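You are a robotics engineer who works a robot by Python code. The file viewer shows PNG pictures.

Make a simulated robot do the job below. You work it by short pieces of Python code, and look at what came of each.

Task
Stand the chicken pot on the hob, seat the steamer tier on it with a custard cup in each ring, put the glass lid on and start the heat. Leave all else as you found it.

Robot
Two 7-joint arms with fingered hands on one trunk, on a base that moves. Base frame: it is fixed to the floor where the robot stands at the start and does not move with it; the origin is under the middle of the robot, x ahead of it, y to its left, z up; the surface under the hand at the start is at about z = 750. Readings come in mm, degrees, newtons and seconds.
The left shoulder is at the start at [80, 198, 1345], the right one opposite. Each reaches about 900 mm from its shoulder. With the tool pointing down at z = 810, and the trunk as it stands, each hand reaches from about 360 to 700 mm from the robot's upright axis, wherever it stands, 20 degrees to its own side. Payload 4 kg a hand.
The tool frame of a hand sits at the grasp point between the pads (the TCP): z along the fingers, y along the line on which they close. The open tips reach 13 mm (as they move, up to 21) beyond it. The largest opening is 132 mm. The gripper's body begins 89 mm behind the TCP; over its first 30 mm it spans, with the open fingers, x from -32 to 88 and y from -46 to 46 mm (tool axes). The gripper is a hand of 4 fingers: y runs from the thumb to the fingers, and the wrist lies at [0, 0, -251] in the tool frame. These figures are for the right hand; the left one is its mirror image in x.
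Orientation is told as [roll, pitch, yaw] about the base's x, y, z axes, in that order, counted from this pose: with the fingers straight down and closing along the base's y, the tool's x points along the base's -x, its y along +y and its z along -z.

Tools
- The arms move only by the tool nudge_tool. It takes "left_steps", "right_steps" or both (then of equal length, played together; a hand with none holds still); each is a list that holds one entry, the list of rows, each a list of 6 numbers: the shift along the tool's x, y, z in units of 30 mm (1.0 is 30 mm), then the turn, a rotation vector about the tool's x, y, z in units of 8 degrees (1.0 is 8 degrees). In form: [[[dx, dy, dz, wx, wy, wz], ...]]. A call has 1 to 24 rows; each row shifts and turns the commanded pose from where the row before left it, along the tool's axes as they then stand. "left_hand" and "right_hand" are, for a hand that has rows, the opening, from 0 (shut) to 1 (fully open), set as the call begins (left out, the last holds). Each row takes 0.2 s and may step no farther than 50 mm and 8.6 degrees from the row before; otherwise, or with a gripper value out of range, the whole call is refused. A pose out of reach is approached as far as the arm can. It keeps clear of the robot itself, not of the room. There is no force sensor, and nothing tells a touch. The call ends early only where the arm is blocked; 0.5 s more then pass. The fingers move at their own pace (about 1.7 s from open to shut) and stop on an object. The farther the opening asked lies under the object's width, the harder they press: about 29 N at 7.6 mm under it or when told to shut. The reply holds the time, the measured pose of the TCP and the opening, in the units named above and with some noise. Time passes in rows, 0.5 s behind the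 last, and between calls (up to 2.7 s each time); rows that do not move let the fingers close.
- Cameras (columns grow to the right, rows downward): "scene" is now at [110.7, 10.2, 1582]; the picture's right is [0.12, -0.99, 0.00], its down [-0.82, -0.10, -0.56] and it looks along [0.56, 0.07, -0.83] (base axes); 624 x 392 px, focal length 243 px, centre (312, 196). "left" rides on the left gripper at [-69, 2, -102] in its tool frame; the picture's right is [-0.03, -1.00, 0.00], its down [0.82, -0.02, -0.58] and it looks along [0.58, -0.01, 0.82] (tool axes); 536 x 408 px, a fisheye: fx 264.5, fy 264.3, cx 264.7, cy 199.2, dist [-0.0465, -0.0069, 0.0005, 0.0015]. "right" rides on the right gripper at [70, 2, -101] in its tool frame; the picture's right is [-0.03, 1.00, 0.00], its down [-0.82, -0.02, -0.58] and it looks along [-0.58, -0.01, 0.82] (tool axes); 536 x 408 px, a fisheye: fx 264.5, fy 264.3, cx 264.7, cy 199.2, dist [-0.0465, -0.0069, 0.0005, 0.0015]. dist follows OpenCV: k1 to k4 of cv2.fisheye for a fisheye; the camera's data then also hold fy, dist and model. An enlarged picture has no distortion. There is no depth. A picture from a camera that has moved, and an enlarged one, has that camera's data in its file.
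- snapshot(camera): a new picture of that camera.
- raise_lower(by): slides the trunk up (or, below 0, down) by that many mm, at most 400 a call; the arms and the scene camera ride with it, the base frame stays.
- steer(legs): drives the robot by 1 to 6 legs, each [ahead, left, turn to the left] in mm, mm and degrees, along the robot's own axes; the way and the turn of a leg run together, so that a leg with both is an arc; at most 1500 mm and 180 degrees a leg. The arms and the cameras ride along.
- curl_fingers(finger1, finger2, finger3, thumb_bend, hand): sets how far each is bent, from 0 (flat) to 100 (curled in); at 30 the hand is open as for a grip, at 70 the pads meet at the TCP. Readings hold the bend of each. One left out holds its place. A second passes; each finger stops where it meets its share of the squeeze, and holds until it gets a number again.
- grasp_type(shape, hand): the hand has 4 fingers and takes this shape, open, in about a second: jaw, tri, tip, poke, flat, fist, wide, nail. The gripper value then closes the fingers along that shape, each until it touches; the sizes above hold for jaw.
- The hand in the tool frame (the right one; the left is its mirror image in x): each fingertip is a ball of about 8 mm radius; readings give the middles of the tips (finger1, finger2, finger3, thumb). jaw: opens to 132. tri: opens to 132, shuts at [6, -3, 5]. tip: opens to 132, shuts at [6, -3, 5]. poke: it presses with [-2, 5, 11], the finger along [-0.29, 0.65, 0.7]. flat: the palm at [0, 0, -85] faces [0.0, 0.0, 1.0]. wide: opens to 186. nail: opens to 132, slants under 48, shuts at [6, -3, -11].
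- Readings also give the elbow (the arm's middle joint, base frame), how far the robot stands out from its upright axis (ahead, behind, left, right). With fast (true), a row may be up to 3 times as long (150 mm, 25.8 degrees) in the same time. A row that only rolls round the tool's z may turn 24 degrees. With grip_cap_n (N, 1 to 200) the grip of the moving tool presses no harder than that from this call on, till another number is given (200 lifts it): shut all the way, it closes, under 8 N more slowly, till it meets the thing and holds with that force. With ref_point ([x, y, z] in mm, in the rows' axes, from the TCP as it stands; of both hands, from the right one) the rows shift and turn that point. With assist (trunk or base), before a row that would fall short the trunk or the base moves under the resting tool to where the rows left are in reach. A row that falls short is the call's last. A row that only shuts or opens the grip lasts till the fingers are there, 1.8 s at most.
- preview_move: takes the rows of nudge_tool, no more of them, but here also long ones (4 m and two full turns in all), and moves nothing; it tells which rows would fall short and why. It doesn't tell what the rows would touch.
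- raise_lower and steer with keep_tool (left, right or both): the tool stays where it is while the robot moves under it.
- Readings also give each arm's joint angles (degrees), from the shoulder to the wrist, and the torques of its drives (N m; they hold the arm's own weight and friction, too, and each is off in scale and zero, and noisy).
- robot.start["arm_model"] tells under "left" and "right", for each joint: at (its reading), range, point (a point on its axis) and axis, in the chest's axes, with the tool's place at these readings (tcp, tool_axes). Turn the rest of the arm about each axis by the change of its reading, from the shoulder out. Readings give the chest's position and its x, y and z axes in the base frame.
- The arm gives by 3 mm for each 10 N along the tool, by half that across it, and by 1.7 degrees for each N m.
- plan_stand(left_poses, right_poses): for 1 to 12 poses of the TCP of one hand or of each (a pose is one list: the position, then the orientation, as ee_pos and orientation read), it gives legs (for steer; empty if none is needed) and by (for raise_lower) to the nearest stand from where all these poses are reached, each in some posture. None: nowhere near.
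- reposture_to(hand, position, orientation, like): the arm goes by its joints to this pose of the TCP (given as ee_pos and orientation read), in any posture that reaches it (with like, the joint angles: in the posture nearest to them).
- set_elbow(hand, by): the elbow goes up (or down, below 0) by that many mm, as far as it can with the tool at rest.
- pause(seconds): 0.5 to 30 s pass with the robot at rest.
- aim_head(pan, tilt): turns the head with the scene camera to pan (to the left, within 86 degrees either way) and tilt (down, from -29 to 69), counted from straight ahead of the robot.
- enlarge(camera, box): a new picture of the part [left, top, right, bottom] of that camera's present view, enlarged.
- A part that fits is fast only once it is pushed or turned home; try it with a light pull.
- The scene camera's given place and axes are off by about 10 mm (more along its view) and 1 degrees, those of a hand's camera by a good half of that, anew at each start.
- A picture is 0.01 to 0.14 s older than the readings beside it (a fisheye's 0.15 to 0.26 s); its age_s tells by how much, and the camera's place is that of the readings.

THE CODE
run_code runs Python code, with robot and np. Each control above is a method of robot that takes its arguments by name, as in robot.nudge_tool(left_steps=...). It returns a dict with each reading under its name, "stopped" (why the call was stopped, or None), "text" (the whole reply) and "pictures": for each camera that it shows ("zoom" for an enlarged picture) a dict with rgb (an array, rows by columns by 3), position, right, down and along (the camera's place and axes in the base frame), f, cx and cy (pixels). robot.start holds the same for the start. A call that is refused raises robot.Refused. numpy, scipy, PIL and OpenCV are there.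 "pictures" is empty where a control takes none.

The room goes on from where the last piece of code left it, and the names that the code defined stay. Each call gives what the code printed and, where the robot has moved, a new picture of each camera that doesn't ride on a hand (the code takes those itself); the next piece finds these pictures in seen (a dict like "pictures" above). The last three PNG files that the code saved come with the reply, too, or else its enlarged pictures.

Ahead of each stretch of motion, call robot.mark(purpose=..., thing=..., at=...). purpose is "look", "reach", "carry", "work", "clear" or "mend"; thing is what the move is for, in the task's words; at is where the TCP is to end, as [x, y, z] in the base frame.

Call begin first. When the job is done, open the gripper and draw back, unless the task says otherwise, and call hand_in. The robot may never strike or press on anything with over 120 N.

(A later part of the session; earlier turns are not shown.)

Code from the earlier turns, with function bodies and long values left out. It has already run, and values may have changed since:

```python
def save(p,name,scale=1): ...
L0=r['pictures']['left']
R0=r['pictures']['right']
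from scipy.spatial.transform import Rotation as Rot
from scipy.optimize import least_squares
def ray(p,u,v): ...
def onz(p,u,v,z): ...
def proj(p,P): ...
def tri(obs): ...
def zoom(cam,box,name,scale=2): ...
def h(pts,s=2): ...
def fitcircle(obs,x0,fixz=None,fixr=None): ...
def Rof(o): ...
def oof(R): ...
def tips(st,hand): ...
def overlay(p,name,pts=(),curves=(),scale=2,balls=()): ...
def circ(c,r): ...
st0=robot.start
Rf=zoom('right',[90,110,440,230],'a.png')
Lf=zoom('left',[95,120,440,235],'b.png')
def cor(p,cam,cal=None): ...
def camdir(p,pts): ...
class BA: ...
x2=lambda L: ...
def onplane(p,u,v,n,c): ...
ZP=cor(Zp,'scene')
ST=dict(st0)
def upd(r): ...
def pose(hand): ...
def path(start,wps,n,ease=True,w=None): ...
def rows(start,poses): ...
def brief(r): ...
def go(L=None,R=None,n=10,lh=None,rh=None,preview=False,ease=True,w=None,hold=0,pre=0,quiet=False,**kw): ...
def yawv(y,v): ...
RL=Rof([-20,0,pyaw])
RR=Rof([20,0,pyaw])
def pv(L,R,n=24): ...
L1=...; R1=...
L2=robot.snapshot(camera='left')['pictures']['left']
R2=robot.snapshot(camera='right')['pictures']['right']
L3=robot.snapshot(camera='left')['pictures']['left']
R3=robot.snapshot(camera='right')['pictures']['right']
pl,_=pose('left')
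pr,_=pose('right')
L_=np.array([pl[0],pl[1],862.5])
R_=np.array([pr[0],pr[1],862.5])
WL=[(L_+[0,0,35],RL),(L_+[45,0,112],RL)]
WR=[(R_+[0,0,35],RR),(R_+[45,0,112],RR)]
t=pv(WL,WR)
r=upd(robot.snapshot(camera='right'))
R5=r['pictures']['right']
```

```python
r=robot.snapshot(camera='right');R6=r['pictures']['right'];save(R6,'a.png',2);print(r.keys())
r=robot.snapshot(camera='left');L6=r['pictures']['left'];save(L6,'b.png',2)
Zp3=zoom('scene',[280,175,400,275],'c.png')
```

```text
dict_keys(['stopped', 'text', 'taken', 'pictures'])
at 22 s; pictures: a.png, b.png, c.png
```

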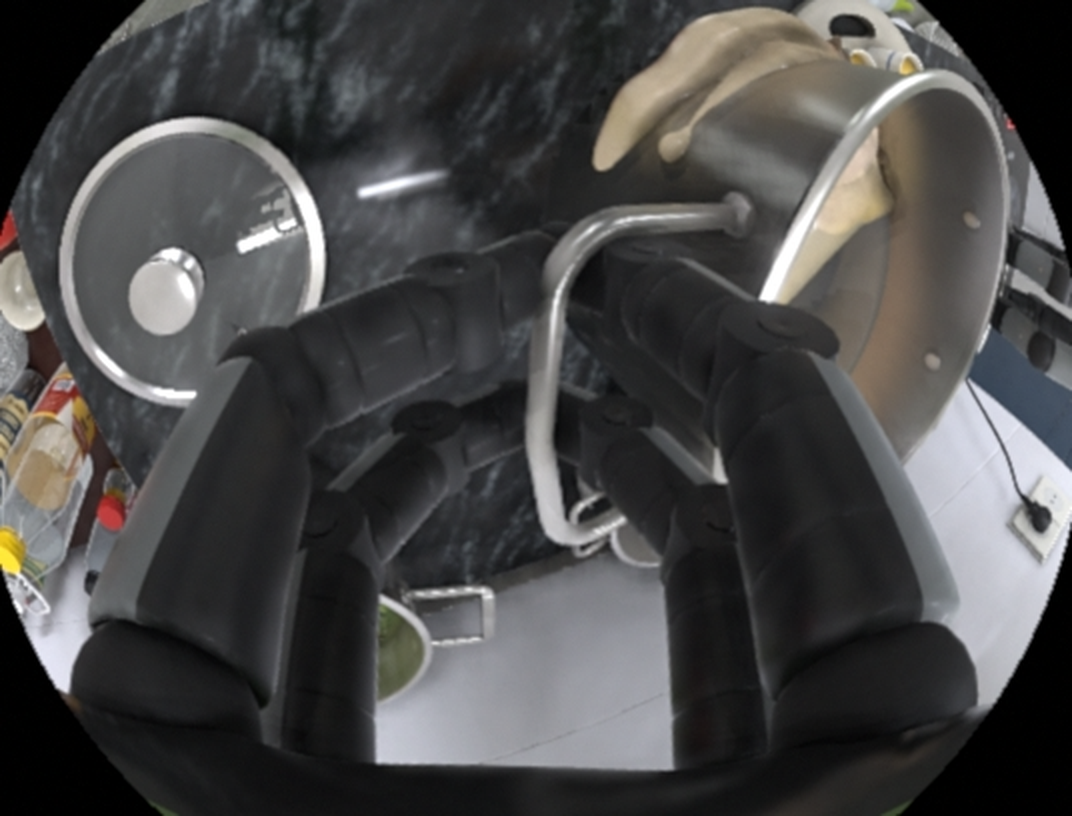

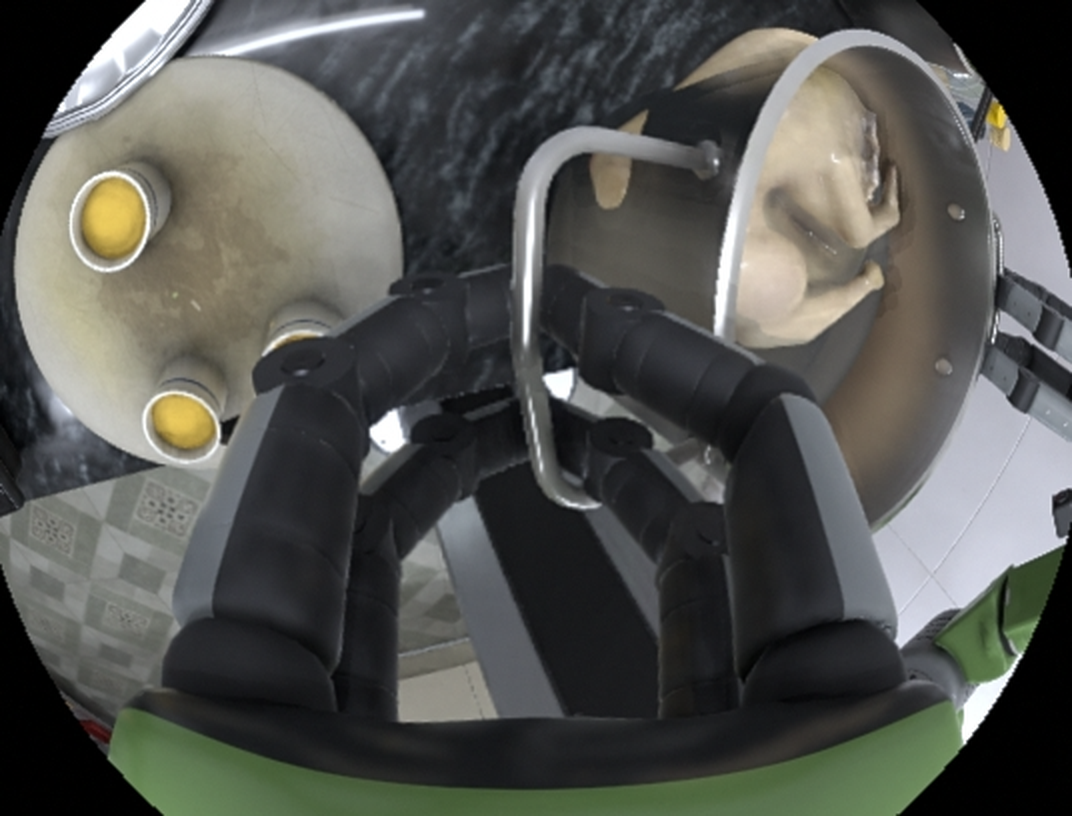

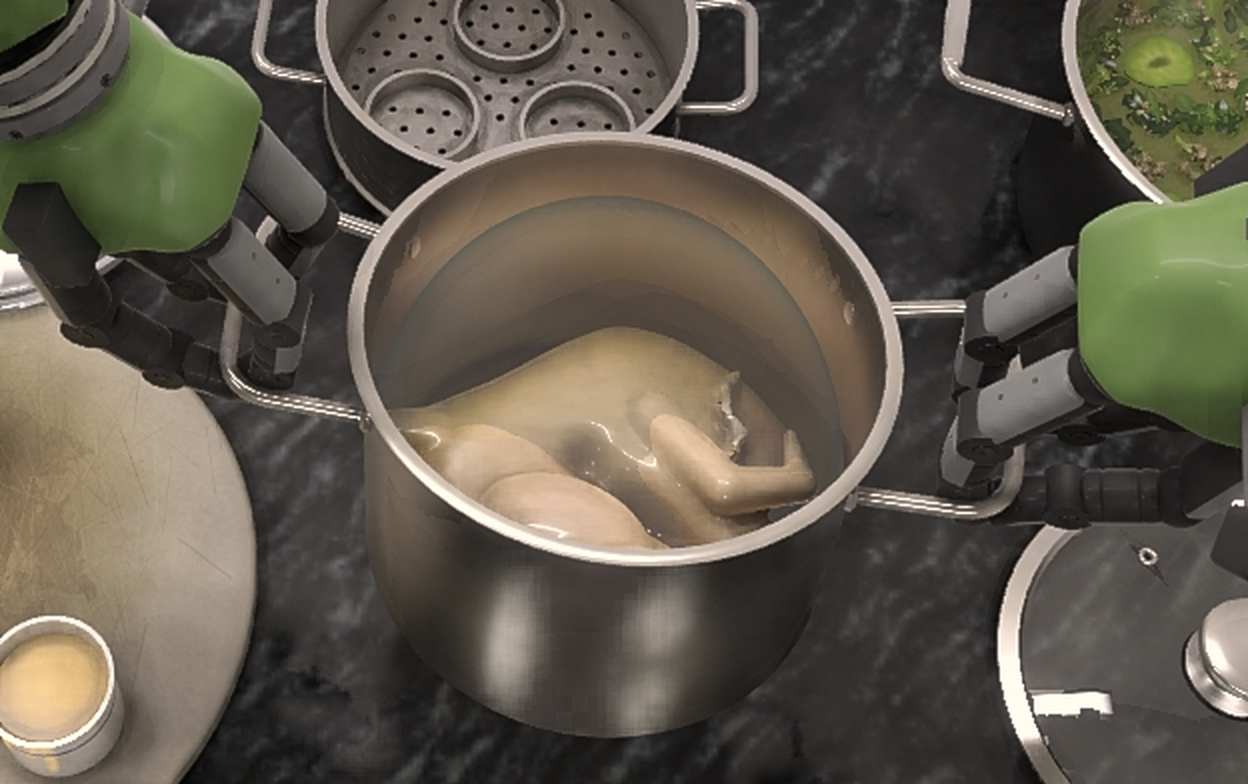

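```python
pl,_=pose('left');pr,_=pose('right')
robot.mark(purpose='mend',thing='chicken pot',at=[pl[0],pl[1],862])
go(L=[(np.r_[pl[:2],885],RL),(np.r_[pl[:2],861.],RL)],R=[(np.r_[pr[:2],885],RR),(np.r_[pr[:2],861.],RR)],n=9,w=[1,0.8])
print(ST['left_fingertips'],ST['right_fingertips'])
L7=robot.snapshot(camera='left')['pictures']['left'];R7=robot.snapshot(camera='right')['pictures']['right']
save(L7,'a.png',2);save(R7,'b.png',2)
Z=zoom('scene',[250,190,420,310],'c.png')
```

```text
t 24.1 stopped None
left [395.8, 120.1, 858.9] [-19.5, 0.0, -4.0] gap 0.0 q [1.1, -25.2, 64.9, 57.9, 62.1, -122.6, 130.0] tq [0.71, 9.02, 11.9, 6.13, -0.05, 0.1, 0.02]
right [377.2, -147.0, 861.5] [20.1, -0.1, -3.8] gap 0.0 q [5.9, -22.4, 46.1, 81.1, 152.8, 131.4, 45.4] tq [0.3, 9.55, 13.0, 6.77, 0.49, 0.43, -0.02]
base [-47.1, -0.5, 0.2] chest [-49.1, -0.5, 1350.7]
["left joints allow a turn about the tool's z of: [320.0, -50.0]", "right joints allow a turn about the tool's z of: [130.0, -220.0]"]
[[-17.3, 2.7, 3.8], [18.8, 2.2, 3.1], [18.0, -4.2, 3.7], [-14.0, 0.1, 1.6]] [[18.5, 7.4, 8.2], [-18.5, 3.8, 5.5], [-17.9, -2.7, 3.5], [18.6, 2.9, 1.2]]
at 24 s; pictures: scene, a.png, b.png, c.png
```

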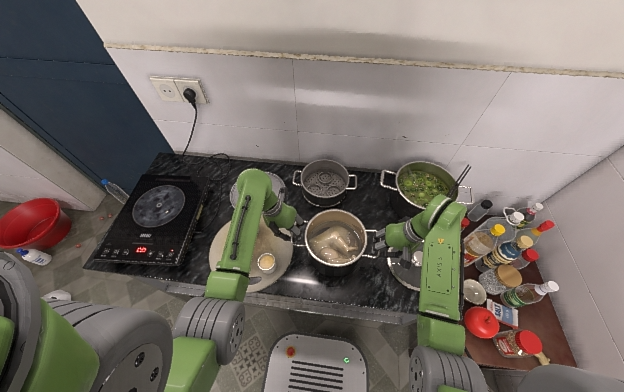

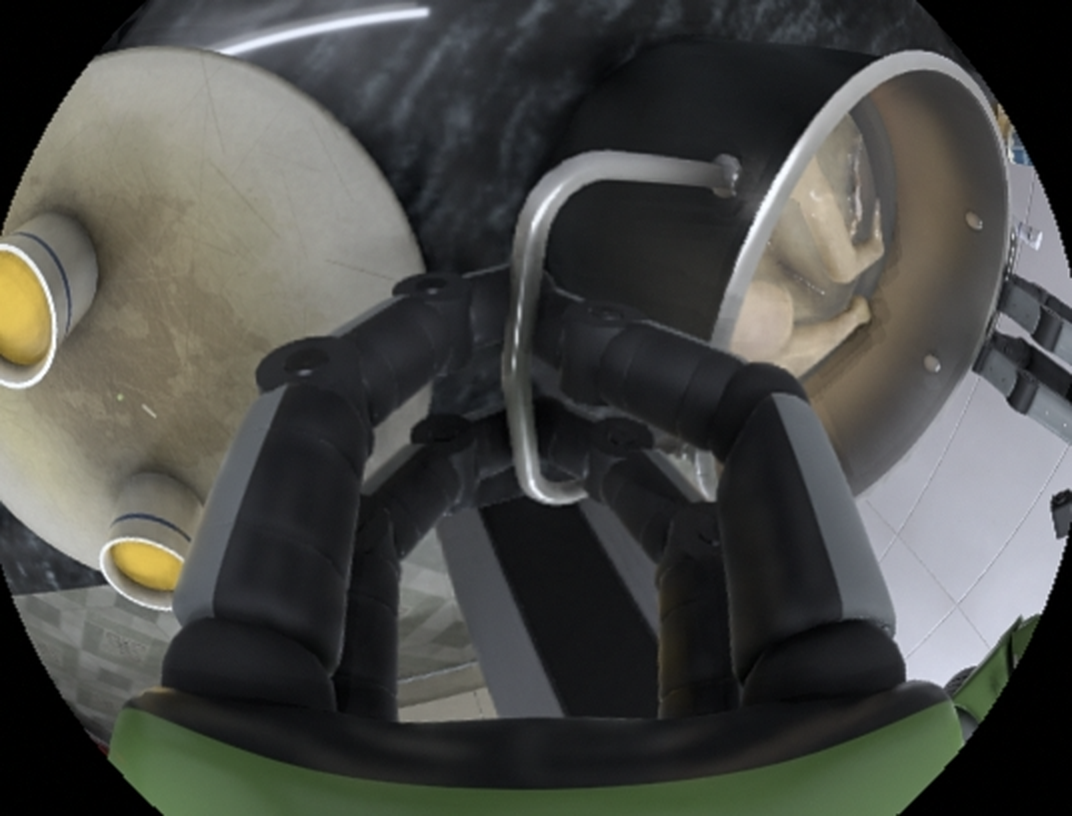

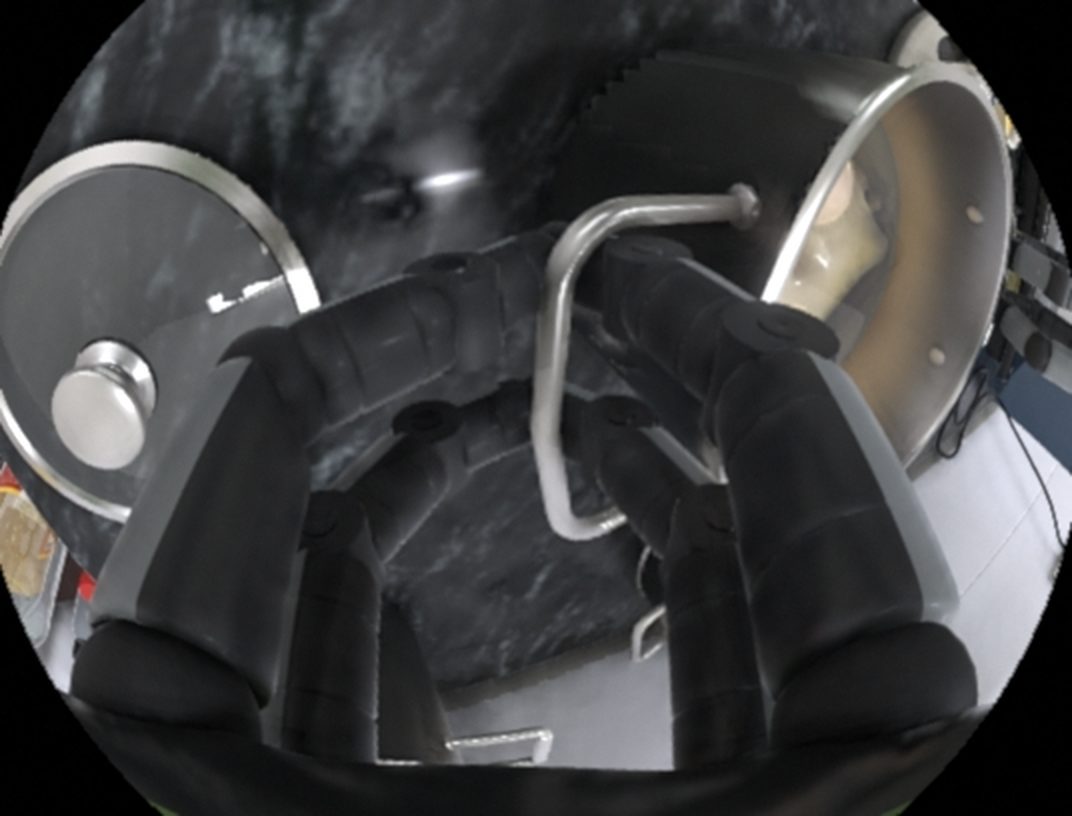

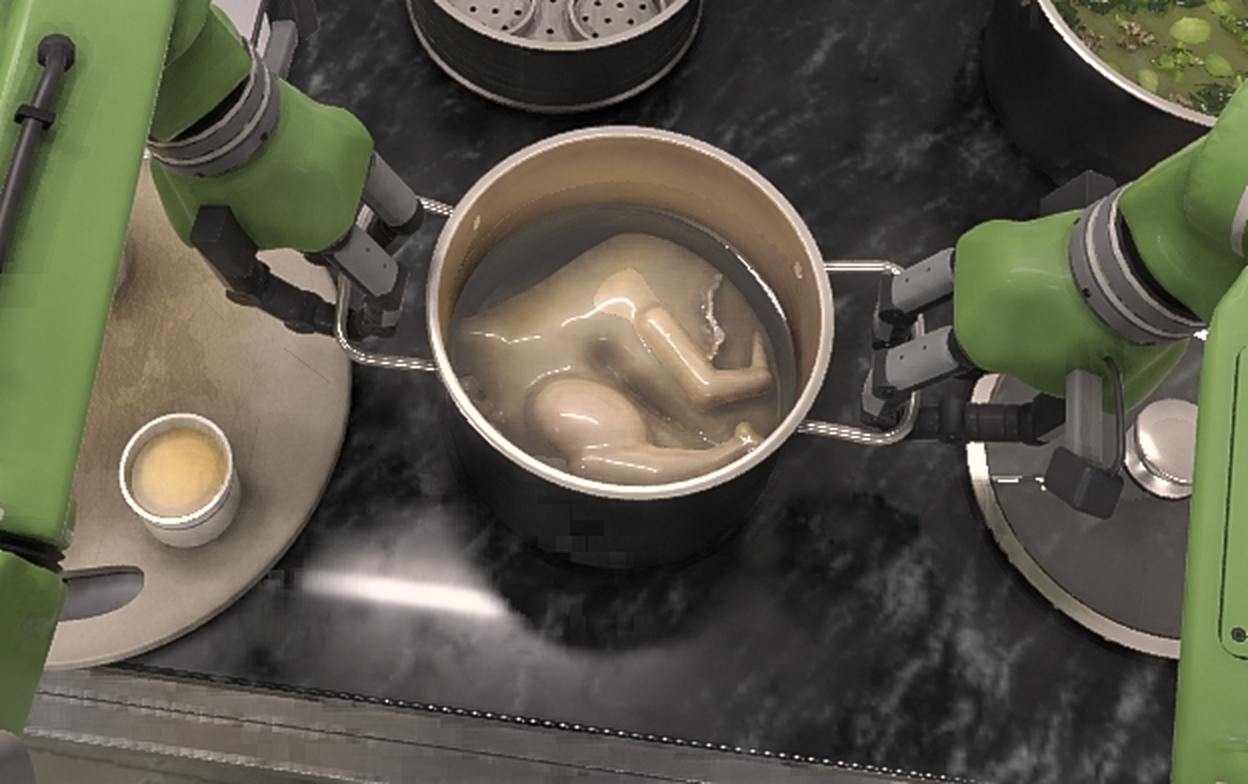

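```python
Za1=zoom('scene',[290,200,385,285],'a.png')
Za2=zoom('scene',[250,170,420,320],'b.png')
Rz=zoom('right',[230,0,520,290],'c.png')
print(np.abs(robot.enlarge(camera='scene',box=[290,200,385,285])['pictures']['zoom']['rgb'].astype(float)-Za1['rgb']).mean())
```

```text
0.7990989665096808
at 24 s; pictures: a.png, b.png, c.png
```

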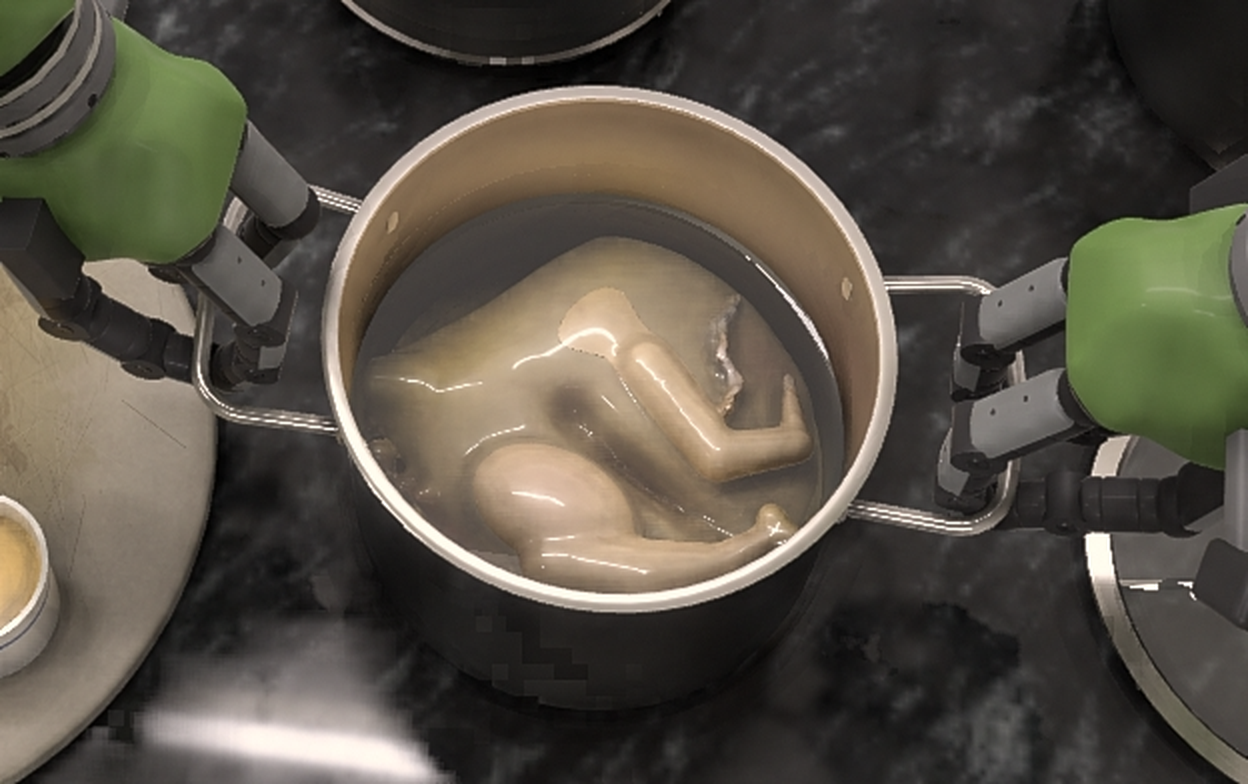

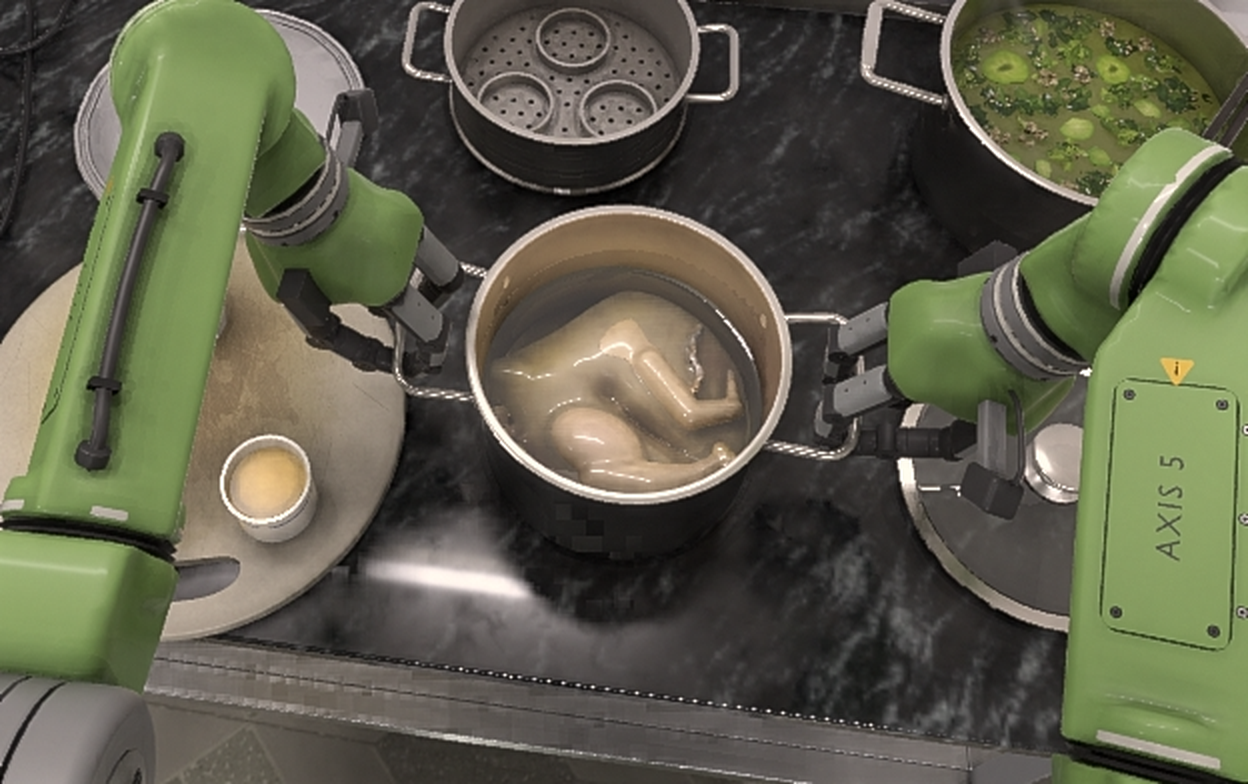

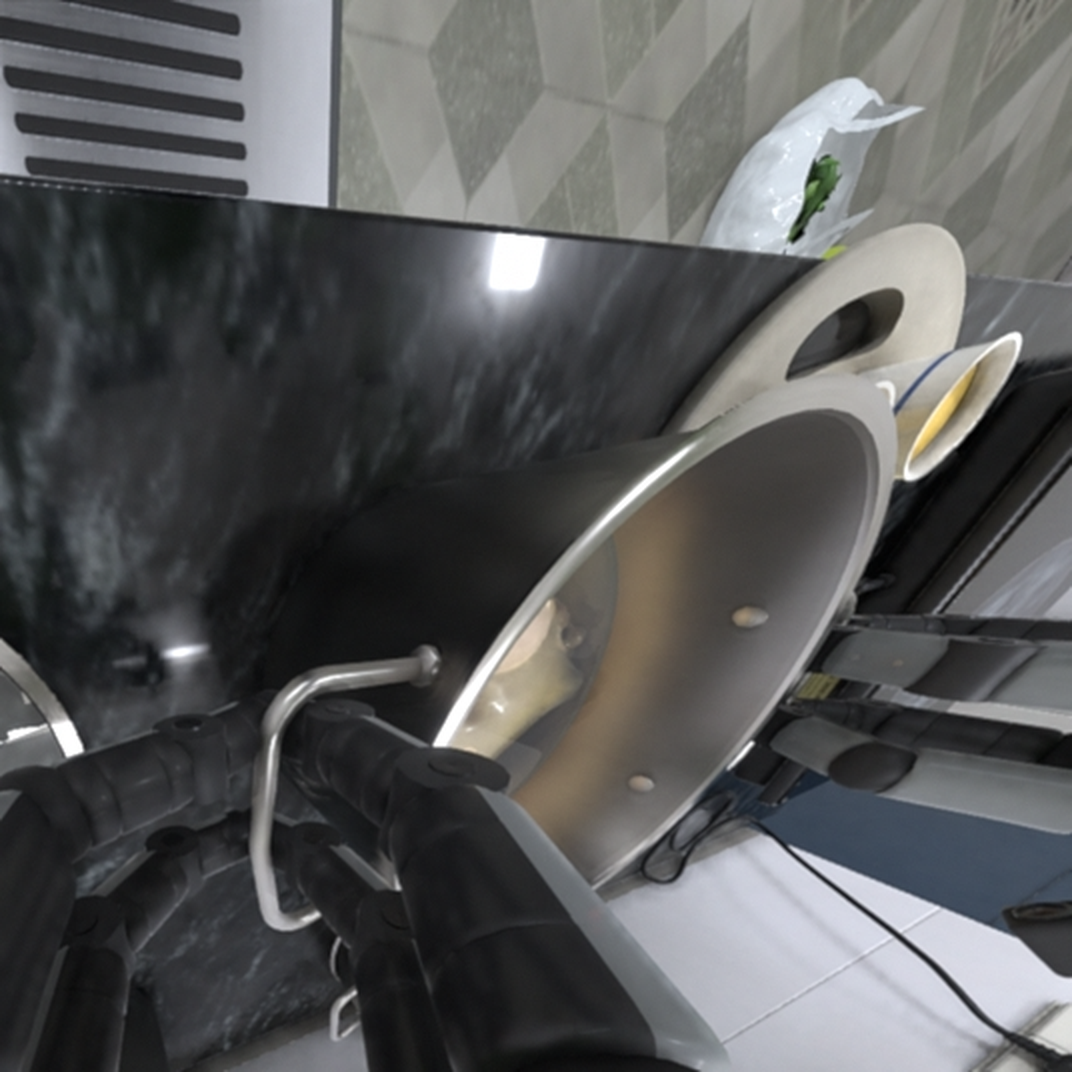

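```python
for uv in [(700,245),(860,80),(920,110),(870,215)]: print('bag',onz(cor(Rz,'right'),uv[0]/2,uv[1]/2,0),onz(cor(Rz,'right'),uv[0]/2,uv[1]/2,120))
def hmodel(sh,s,c,yaw):
    w,r0,k,z1,z0,rc=sh
    rcor=r0-k*w
    pts=[(-w,83,z0),(-w,rcor-rc,z1),(-w+rc*.3,rcor-rc*.3+k*rc*.3,z1),(-w+rc,rcor+k*rc,z1),(0,r0,z1)]
    pts=pts+[(-x,y,z) for x,y,z in pts[-2::-1]]
    return np.array([np.r_[c,0]+yawv(yaw,[x,s*y,0])+[0,0,z] for x,y,z in pts])
def raypoly(o,d,Pl):
    best=None
    for a,b in zip(Pl[:-1],Pl[1:]):
        u=b-a;M=np.eye(3)-np.outer(d,d);ua=M@u;t=np.clip(-(M@(a-o))@ua/(ua@ua),0,1);e=M@(a+t*u-o)
        n=np.cross(d,u);n/=np.linalg.norm(n)
        if best is None or e@e<best[0]: best=(e@e,np.sign(e@n)*np.sqrt(e@e))
    return best[1]
obs=[(0,1,cor(L1,'left'),[(630,167),(580,163),(520,180),(497,235),(493,310),(498,380),(545,412)]),
(0,1,cor(L2,'left'),[(720,195),(660,188),(590,208),(563,270),(548,385),(551,465),(590,497)]),
(0,1,cor(L3,'left'),[(700,188),(640,180),(570,205),(543,275),(530,380),(537,465),(570,494)]),
(0,-1,cor(R1,'right'),[(620,126),(560,121),(500,142),(486,200),(484,290),(495,370),(550,395)]),
(0,-1,cor(R2,'right'),[(700,153),(640,143),(565,168),(541,240),(533,355),(543,455),(590,487)]),
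(0,-1,cor(R3,'right'),[(690,158),(630,151),(555,175),(530,245),(521,370),(534,470),(580,500)]),
(0,1,ZP,[(340,201),(290,184),(225,222),(195,300),(187,380),(235,440),(310,454)]),
(0,-1,ZP,[(930,312),(985,314),(1044,362),(1052,460),(1037,555),(975,592),(890,574)]),
(0,-1,cor(Rf,'right'),[(540,86),(460,70),(382,140),(379,270),(400,380),(470,421),(520,418)]),
(1,1,cor(L7,'left'),[(700,174),(630,165),(552,195),(526,270),(516,375),(528,468),(565,494)]),
(1,-1,cor(R7,'right'),[(710,208),(640,210),(580,238),(554,310),(546,410),(557,505),(595,527)]),
(1,1,cor(Za1,'scene'),[(345,204),(320,194),(205,320),(202,370),(240,415),(320,427)]),
(1,-1,cor(Za1,'scene'),[(900,285),(960,284),(1012,470),(1004,505),(950,525),(870,513)])]
rays=[(i,s,ray(p,u/2,v/2)) for i,s,p,pts in obs for u,v in pts]
def res(x):
    M={(i,s):hmodel(x[:6],s,x[6+3*i:8+3*i],x[8+3*i]) for i in(0,1) for s in(1,-1)}
    return [raypoly(o,d,M[i,s]) for i,s,(o,d) in rays]
f=least_squares(res,[42,137,.1,867,861,13,343,-12,-4,392,-13,-2],loss='soft_l1');print(np.round(f.x,2).tolist(),np.sqrt(np.mean(f.fun**2)))
HS=f.x[:6];pc=f.x[9:11];py=f.x[11]
for hd,s in(('left',1),('right',-1)):
    p,R=pose(hd)
    for x in(-18,18):
        P=np.r_[pc,HS[3]]+yawv(py,[x,s*(HS[1]-HS[2]*18),0]);print(hd,P,(P-p)@R)
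```

```text
bag [ -84.3 1256.7    0. ] [ -33.8 1076.5  120. ]
bag [-287.5 1548.3    0. ] [-211.4 1331.2  120. ]
bag [-274.2 1793.9    0. ] [-199.7 1545.8  120. ]
bag [-145.1 1802.6    0. ] [ -86.9 1553.5  120. ]
[42.48, 136.73, 0.11, 867.09, 859.39, 10.04, 342.98, -12.43, -4.7, 395.51, -9.01, -2.77] 1.0304221221101681
left [384.  126.5 867.1] [12.2  2.5 -9.6]
left [420.  124.8 867.1] [-23.8   3.3  -9.8]
right [ 371.  -142.8  867.1] [ 6.4  5.5 -4. ]
right [ 407.  -144.6  867.1] [-29.6   6.1  -3.7]
at 24 s; pictures: none, as the robot has not moved
```

```python
RL=Rof([-20,0,py]);RR=Rof([20,0,py])
barL=np.r_[pc,867.1]+yawv(py,[0,134.7,0]);barR=np.r_[pc,867.1]+yawv(py,[0,-134.7,0])
gL=barL-RL[:,2]*3.0;gR=barR-RR[:,2]*3.0
print(gL,gR)
robot.mark(purpose='mend',thing='chicken pot',at=gL.tolist())
go(L=[(gL,RL)],R=[(gR,RR)],n=3,pre=1,lh=0.16,rh=0.16)
L8=robot.snapshot(camera='left')['pictures']['left'];R8=robot.snapshot(camera='right')['pictures']['right']
cv=[circ([*pc,878.5],95.6),hmodel(HS,1,pc,py),hmodel(HS,-1,pc,py)]
overlay(cor(L8,'left'),'a.png',curves=cv,balls=[(t,8) for t in tips(ST,'left')]);overlay(cor(R8,'right'),'b.png',curves=cv,balls=[(t,8) for t in tips(ST,'right')])
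for hd,b in(('left',barL),('right',barR)):
    p,R=pose(hd);print(hd,(b-p)@R,ST[hd+'_fingertips'])
```

```text
[402.1 126.6 869.9] [ 389.  -144.6  869.9]
t 26.0 stopped None
left [401.9, 129.8, 870.0] [-20.0, 0.2, -2.5] gap 20.7 q [2.5, -24.8, 66.6, 56.9, 63.7, -124.2, 131.6] tq [-0.12, 8.17, 11.94, 6.28, 0.48, 0.27, -0.05]
right [388.7, -143.3, 870.6] [20.1, 0.0, -2.8] gap 21.9 q [5.3, -20.0, 47.0, 78.7, 151.5, 133.6, 43.9] tq [0.21, 7.68, 11.06, 5.99, 0.45, 0.2, -0.03]
base [-47.1, -0.5, 0.2] chest [-48.5, -0.1, 1350.1]
["left joints allow a turn about the tool's z of: [320.0, -50.0]", "right joints allow a turn about the tool's z of: [130.0, -220.0]"]
left [-0.3 -3.   4.2] [[-16.9, 18.3, 5.5], [18.3, 17.6, 4.7], [18.4, -18.1, 4.5], [-17.7, -18.2, 5.2]]
right [-0.3 -1.4  3.2] [[18.0, 17.9, 4.3], [-17.7, 17.2, 5.6], [-18.0, -18.5, 4.9], [18.5, -17.8, 4.8]]
at 26 s; pictures: scene, a.png, b.png
```

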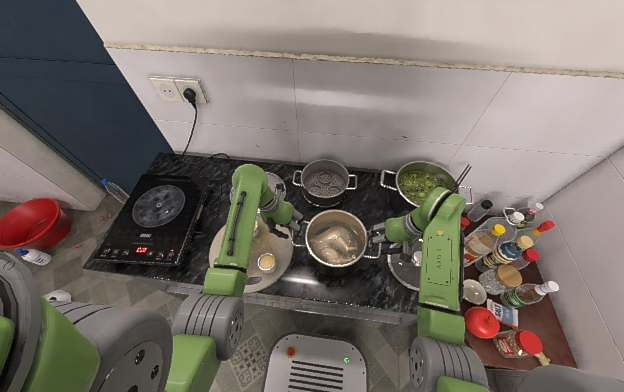

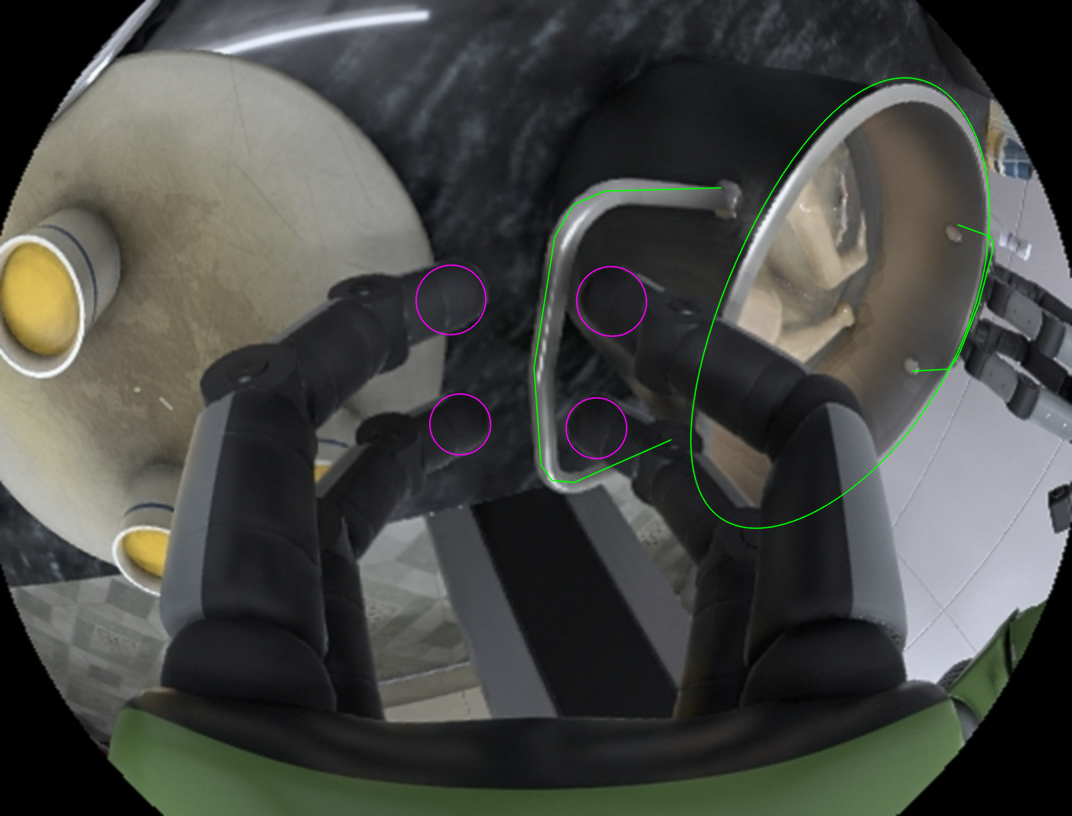

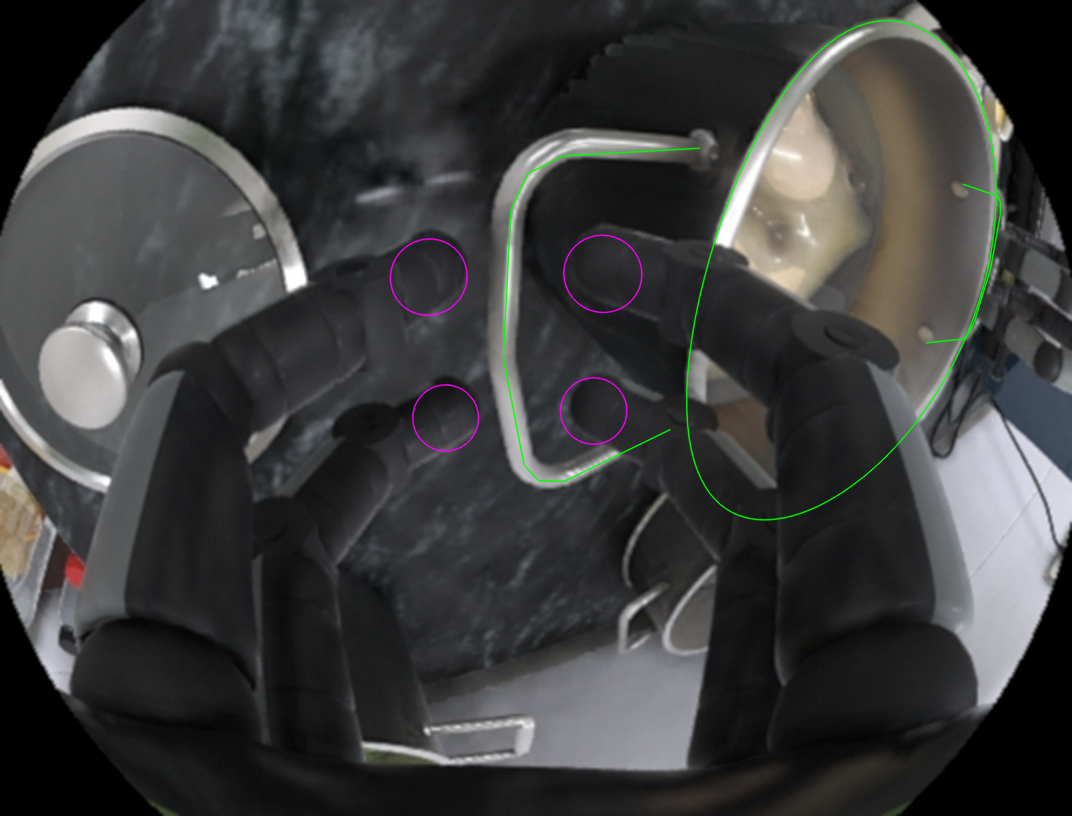

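```python
pl,Rl=pose('left');pr,Rr=pose('right')
go(L=[(pl+Rl@[0,-4.3,1.0],RL)],R=[(pr+Rr@[0,-1.6,0],RR)],n=1,hold=3,lh=0,rh=0)
print(ST['left_fingertips'],ST['right_fingertips'],ST['left_bend'],ST['right_bend'])
L9=robot.snapshot(camera='left')['pictures']['left'];R9=robot.snapshot(camera='right')['pictures']['right']
overlay(cor(L9,'left'),'a.png',curves=cv);overlay(cor(R9,'right'),'b.png',curves=cv)
```

```text
t 27.3 stopped None
left [401.4, 122.0, 867.1] [-20.1, -0.1, -3.0] gap 0.0 q [1.7, -25.3, 66.4, 57.4, 63.2, -123.4, 131.3] tq [2.33, 12.23, 16.23, 9.08, -0.38, -0.16, -0.05]
right [388.7, -144.8, 867.7] [19.7, 0.2, -2.8] gap 1.6 q [5.1, -20.0, 46.8, 78.6, 151.2, 133.2, 44.0] tq [0.95, 11.17, 14.35, 7.83, 0.21, 0.18, -0.04]
base [-47.1, -0.5, 0.2] chest [-47.9, -2.0, 1350.2]
["left joints allow a turn about the tool's z of: [320.0, -50.0]", "right joints allow a turn about the tool's z of: [130.0, -220.0]"]
[[-17.4, 5.6, 3.7], [17.8, 4.2, 3.8], [18.2, -4.8, 4.2], [-17.6, -5.6, 4.5]] [[17.2, 6.0, 4.2], [-17.9, 5.9, 5.0], [-18.2, -7.3, 3.5], [18.6, -7.9, 4.4]] [72.0, 72.0, 71.0, 71.0] [71.0, 71.0, 71.0, 69.0]
at 28 s; pictures: scene, a.png, b.png
```

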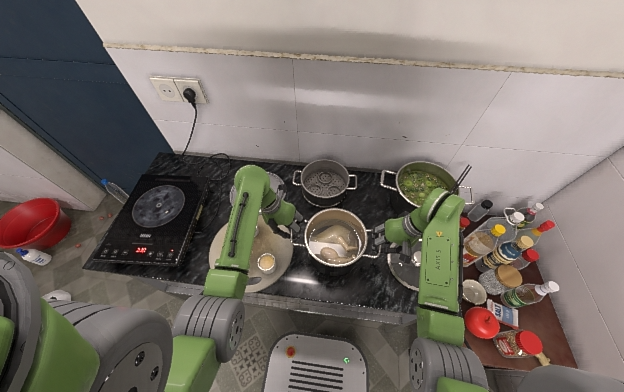

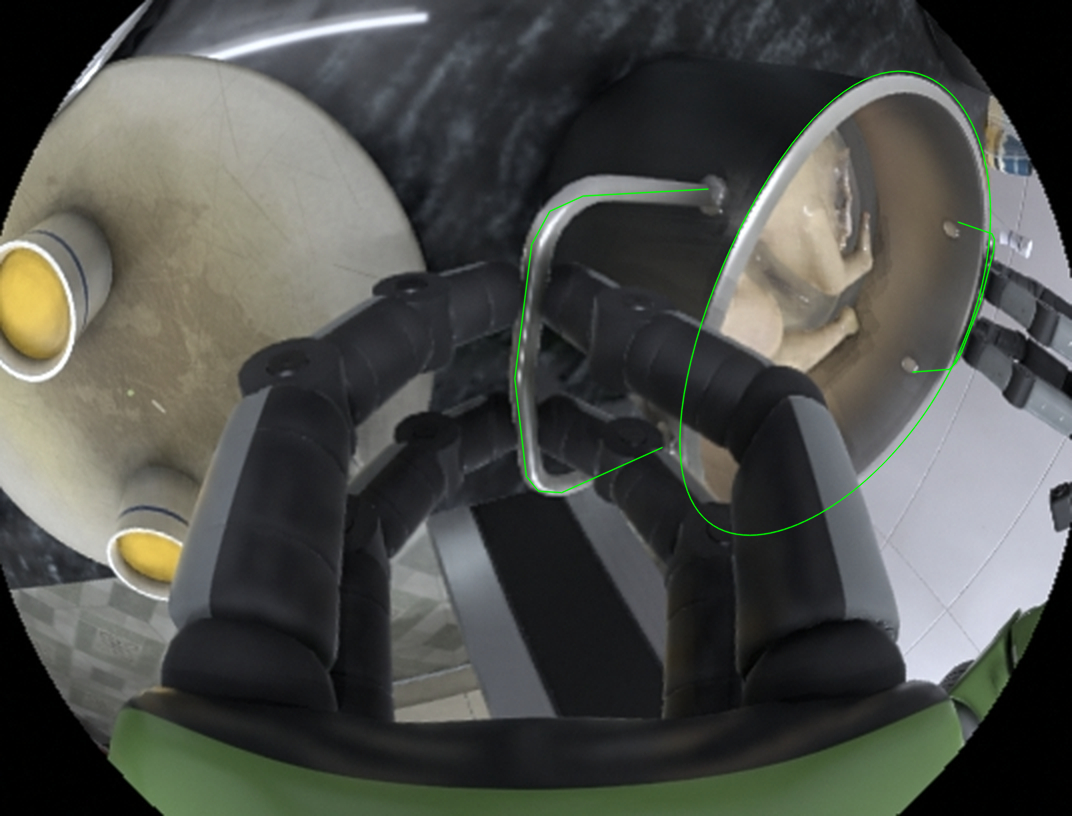

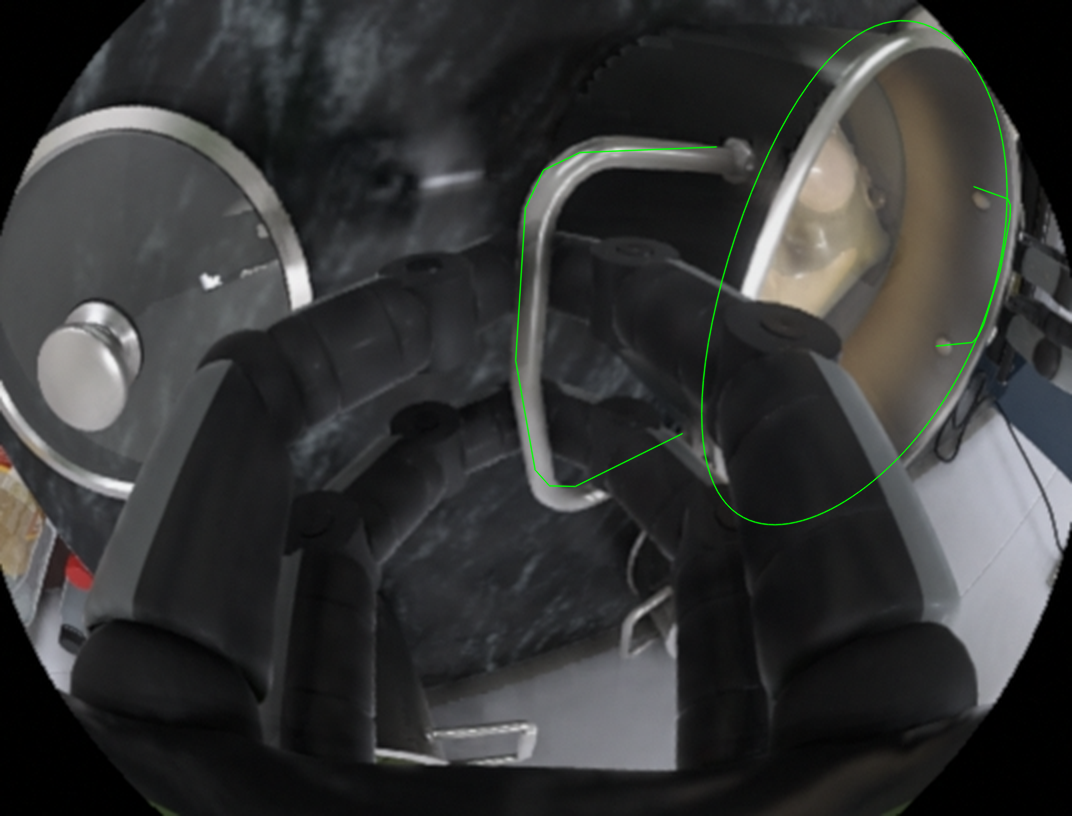

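```python
p0=np.array(st0['right_ee_pos']);R0_=Rof(st0['right_orientation'])
for n,pic,uv in [('dip',Rf,(1055,455)),('dipT',Rf,(8,478)),('pip',R0,(935,365))]:
    P=onplane(cor(pic,'right'),uv[0]/2,uv[1]/2,R0_[:,0],R0_[:,0]@p0+28);print(n,(P-p0)@R0_)
p0=np.array(st0['left_ee_pos']);R0_=Rof(st0['left_orientation'])
for n,pic,uv in [('dip',Lf,(47,471)),('dipT',Lf,(1008,500)),('pip',L0,(170,390))]:
    P=onplane(cor(pic,'left'),uv[0]/2,uv[1]/2,R0_[:,0],R0_[:,0]@p0-28);print(n,(P-p0)@R0_)
def Rz(a): return Rot.from_euler('z',a,degrees=True).as_matrix()
def sidegrip(c,yaw,zbar,r1,tilt=12,zt=-6):
    out=[]
    for s in(1,-1):
        R=Rof([-s*tilt,0,yaw])@Rz(s*90)
        b=np.r_[c[:2],zbar]+yawv(yaw,[0,s*r1,0])
        out.append((b-R@[-18,0,zt],R))
    return out
(gL,RL2),(gR,RR2)=sidegrip(pc,py,865,108)
print(gL,oof(RL2),RL2[:,0],gR,oof(RR2),RR2[:,0])
up=np.array([0,0,1.])
pl,Rl=pose('left');pr,Rr=pose('right')
print(pv([(pl+40*up,Rl),(gL+50*up,RL2),(gL,RL2),(gL+105*up,RL2),(gL+105*up+[80,0,0],RL2),(gL+62*up+[80,0,0],RL2)],[(pr+40*up,Rr),(gR+50*up,RR2),(gR,RR2),(gR+105*up,RR2),(gR+105*up+[80,0,0],RR2),(gR+62*up+[80,0,0],RR2)]))
```

```text
dip [ 28.   68.8 -19.3]
dipT [ 28.  -69.3 -15.3]
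pip [ 28.   59.  -48.8]
dip [-28.   69.8 -17.7]
dipT [-28.  -68.5 -19.6]
pip [-28.   58.6 -48.4]
[401.5 115.2 855.4] [  0.  -12.  -92.8] [ 0.   1.  -0.2] [ 389.5 -133.2  855.4] [  0.  -12.   87.2] [-0.  -1.  -0.2]
every row is in reach
at 31 s; pictures: scene
```

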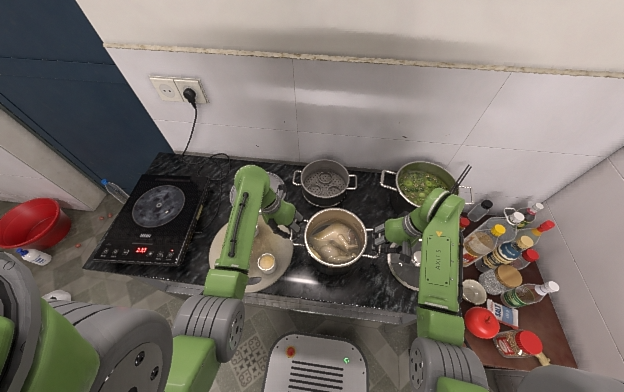

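```python
(gL,RL2),(gR,RR2)=sidegrip(pc,py,865,108,zt=-10)
robot.mark(purpose='mend',thing='chicken pot',at=gL.tolist())
pl,Rl=pose('left');pr,Rr=pose('right')
go(L=[(pl-3*up,Rl),(pl-2*up+[0,2,0],Rl),(pl+38*up+[0,3,0],Rl)],R=[(pr-4*up,Rr),(pr-3*up,Rr),(pr+38*up+[0,-2,0],Rr)],n=6,w=[1,1,2.5],ease=False,lh=0.17,rh=0.17)
go(L=[(np.r_[gL[:2],905],RL2)],R=[(np.r_[gR[:2],905],RR2)],n=14,lh=0.84,rh=0.84)
La1=robot.snapshot(camera='left')['pictures']['left'];Ra1=robot.snapshot(camera='right')['pictures']['right']
Z=robot.enlarge(camera='scene',box=[265,195,410,290])['pictures']['zoom']
overlay(cor(La1,'left'),'a.png',curves=cv);overlay(cor(Ra1,'right'),'b.png',curves=cv);overlay(cor(Z,'scene'),'c.png',curves=cv)
print(ST['left_fingertips'],ST['right_fingertips'],ST['left_bend'])
```

```text
t 32.6 stopped None
left [402.1, 126.4, 908.0] [-19.9, -0.4, -2.9] gap 23.6 q [2.1, -27.6, 74.2, 57.0, 68.3, -131.2, 137.6] tq [0.15, 8.83, 11.74, 5.54, 0.47, 0.26, -0.08]
right [388.9, -148.4, 907.6] [19.5, 0.0, -2.9] gap 23.2 q [5.8, -22.2, 54.5, 78.9, 144.3, 143.7, 37.9] tq [0.15, 8.92, 11.3, 5.36, 0.31, 0.39, -0.08]
base [-47.1, -0.5, 0.2] chest [-48.6, 0.1, 1346.4]
["left joints allow a turn about the tool's z of: [340.0, -40.0]", "right joints allow a turn about the tool's z of: [140.0, -220.0]"]
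t 35.8 stopped None
left [399.5, 114.1, 905.7] [-0.3, -12.3, -92.4] gap 111.1 q [-4.7, -20.0, 58.4, 72.1, 68.1, -141.6, 61.8] tq [0.24, 8.42, 11.59, 5.58, 0.34, 0.24, -0.05]
right [390.6, -131.0, 903.8] [0.3, -12.2, 87.3] gap 110.6 q [-2.1, -28.9, 69.5, 66.7, 142.6, 134.6, -41.6] tq [0.61, 7.59, 12.0, 6.22, 0.22, 0.11, 0.02]
base [-47.1, -0.5, 0.2] chest [-48.6, 0.2, 1346.0]
["left joints allow a turn about the tool's z of: [250.0, -130.0]", "right joints allow a turn about the tool's z of: [230.0, -140.0]"]
[[-17.9, 63.2, 6.8], [18.4, 62.2, 5.7], [18.2, -63.8, 6.0], [-17.9, -63.7, 6.5]] [[17.7, 63.0, 6.7], [-17.8, 63.1, 5.6], [-17.3, -63.3, 6.2], [18.5, -63.4, 5.7]] [36.0, 37.0, 37.0, 37.0]
at 36 s; pictures: scene, a.png, b.png, c.png
```

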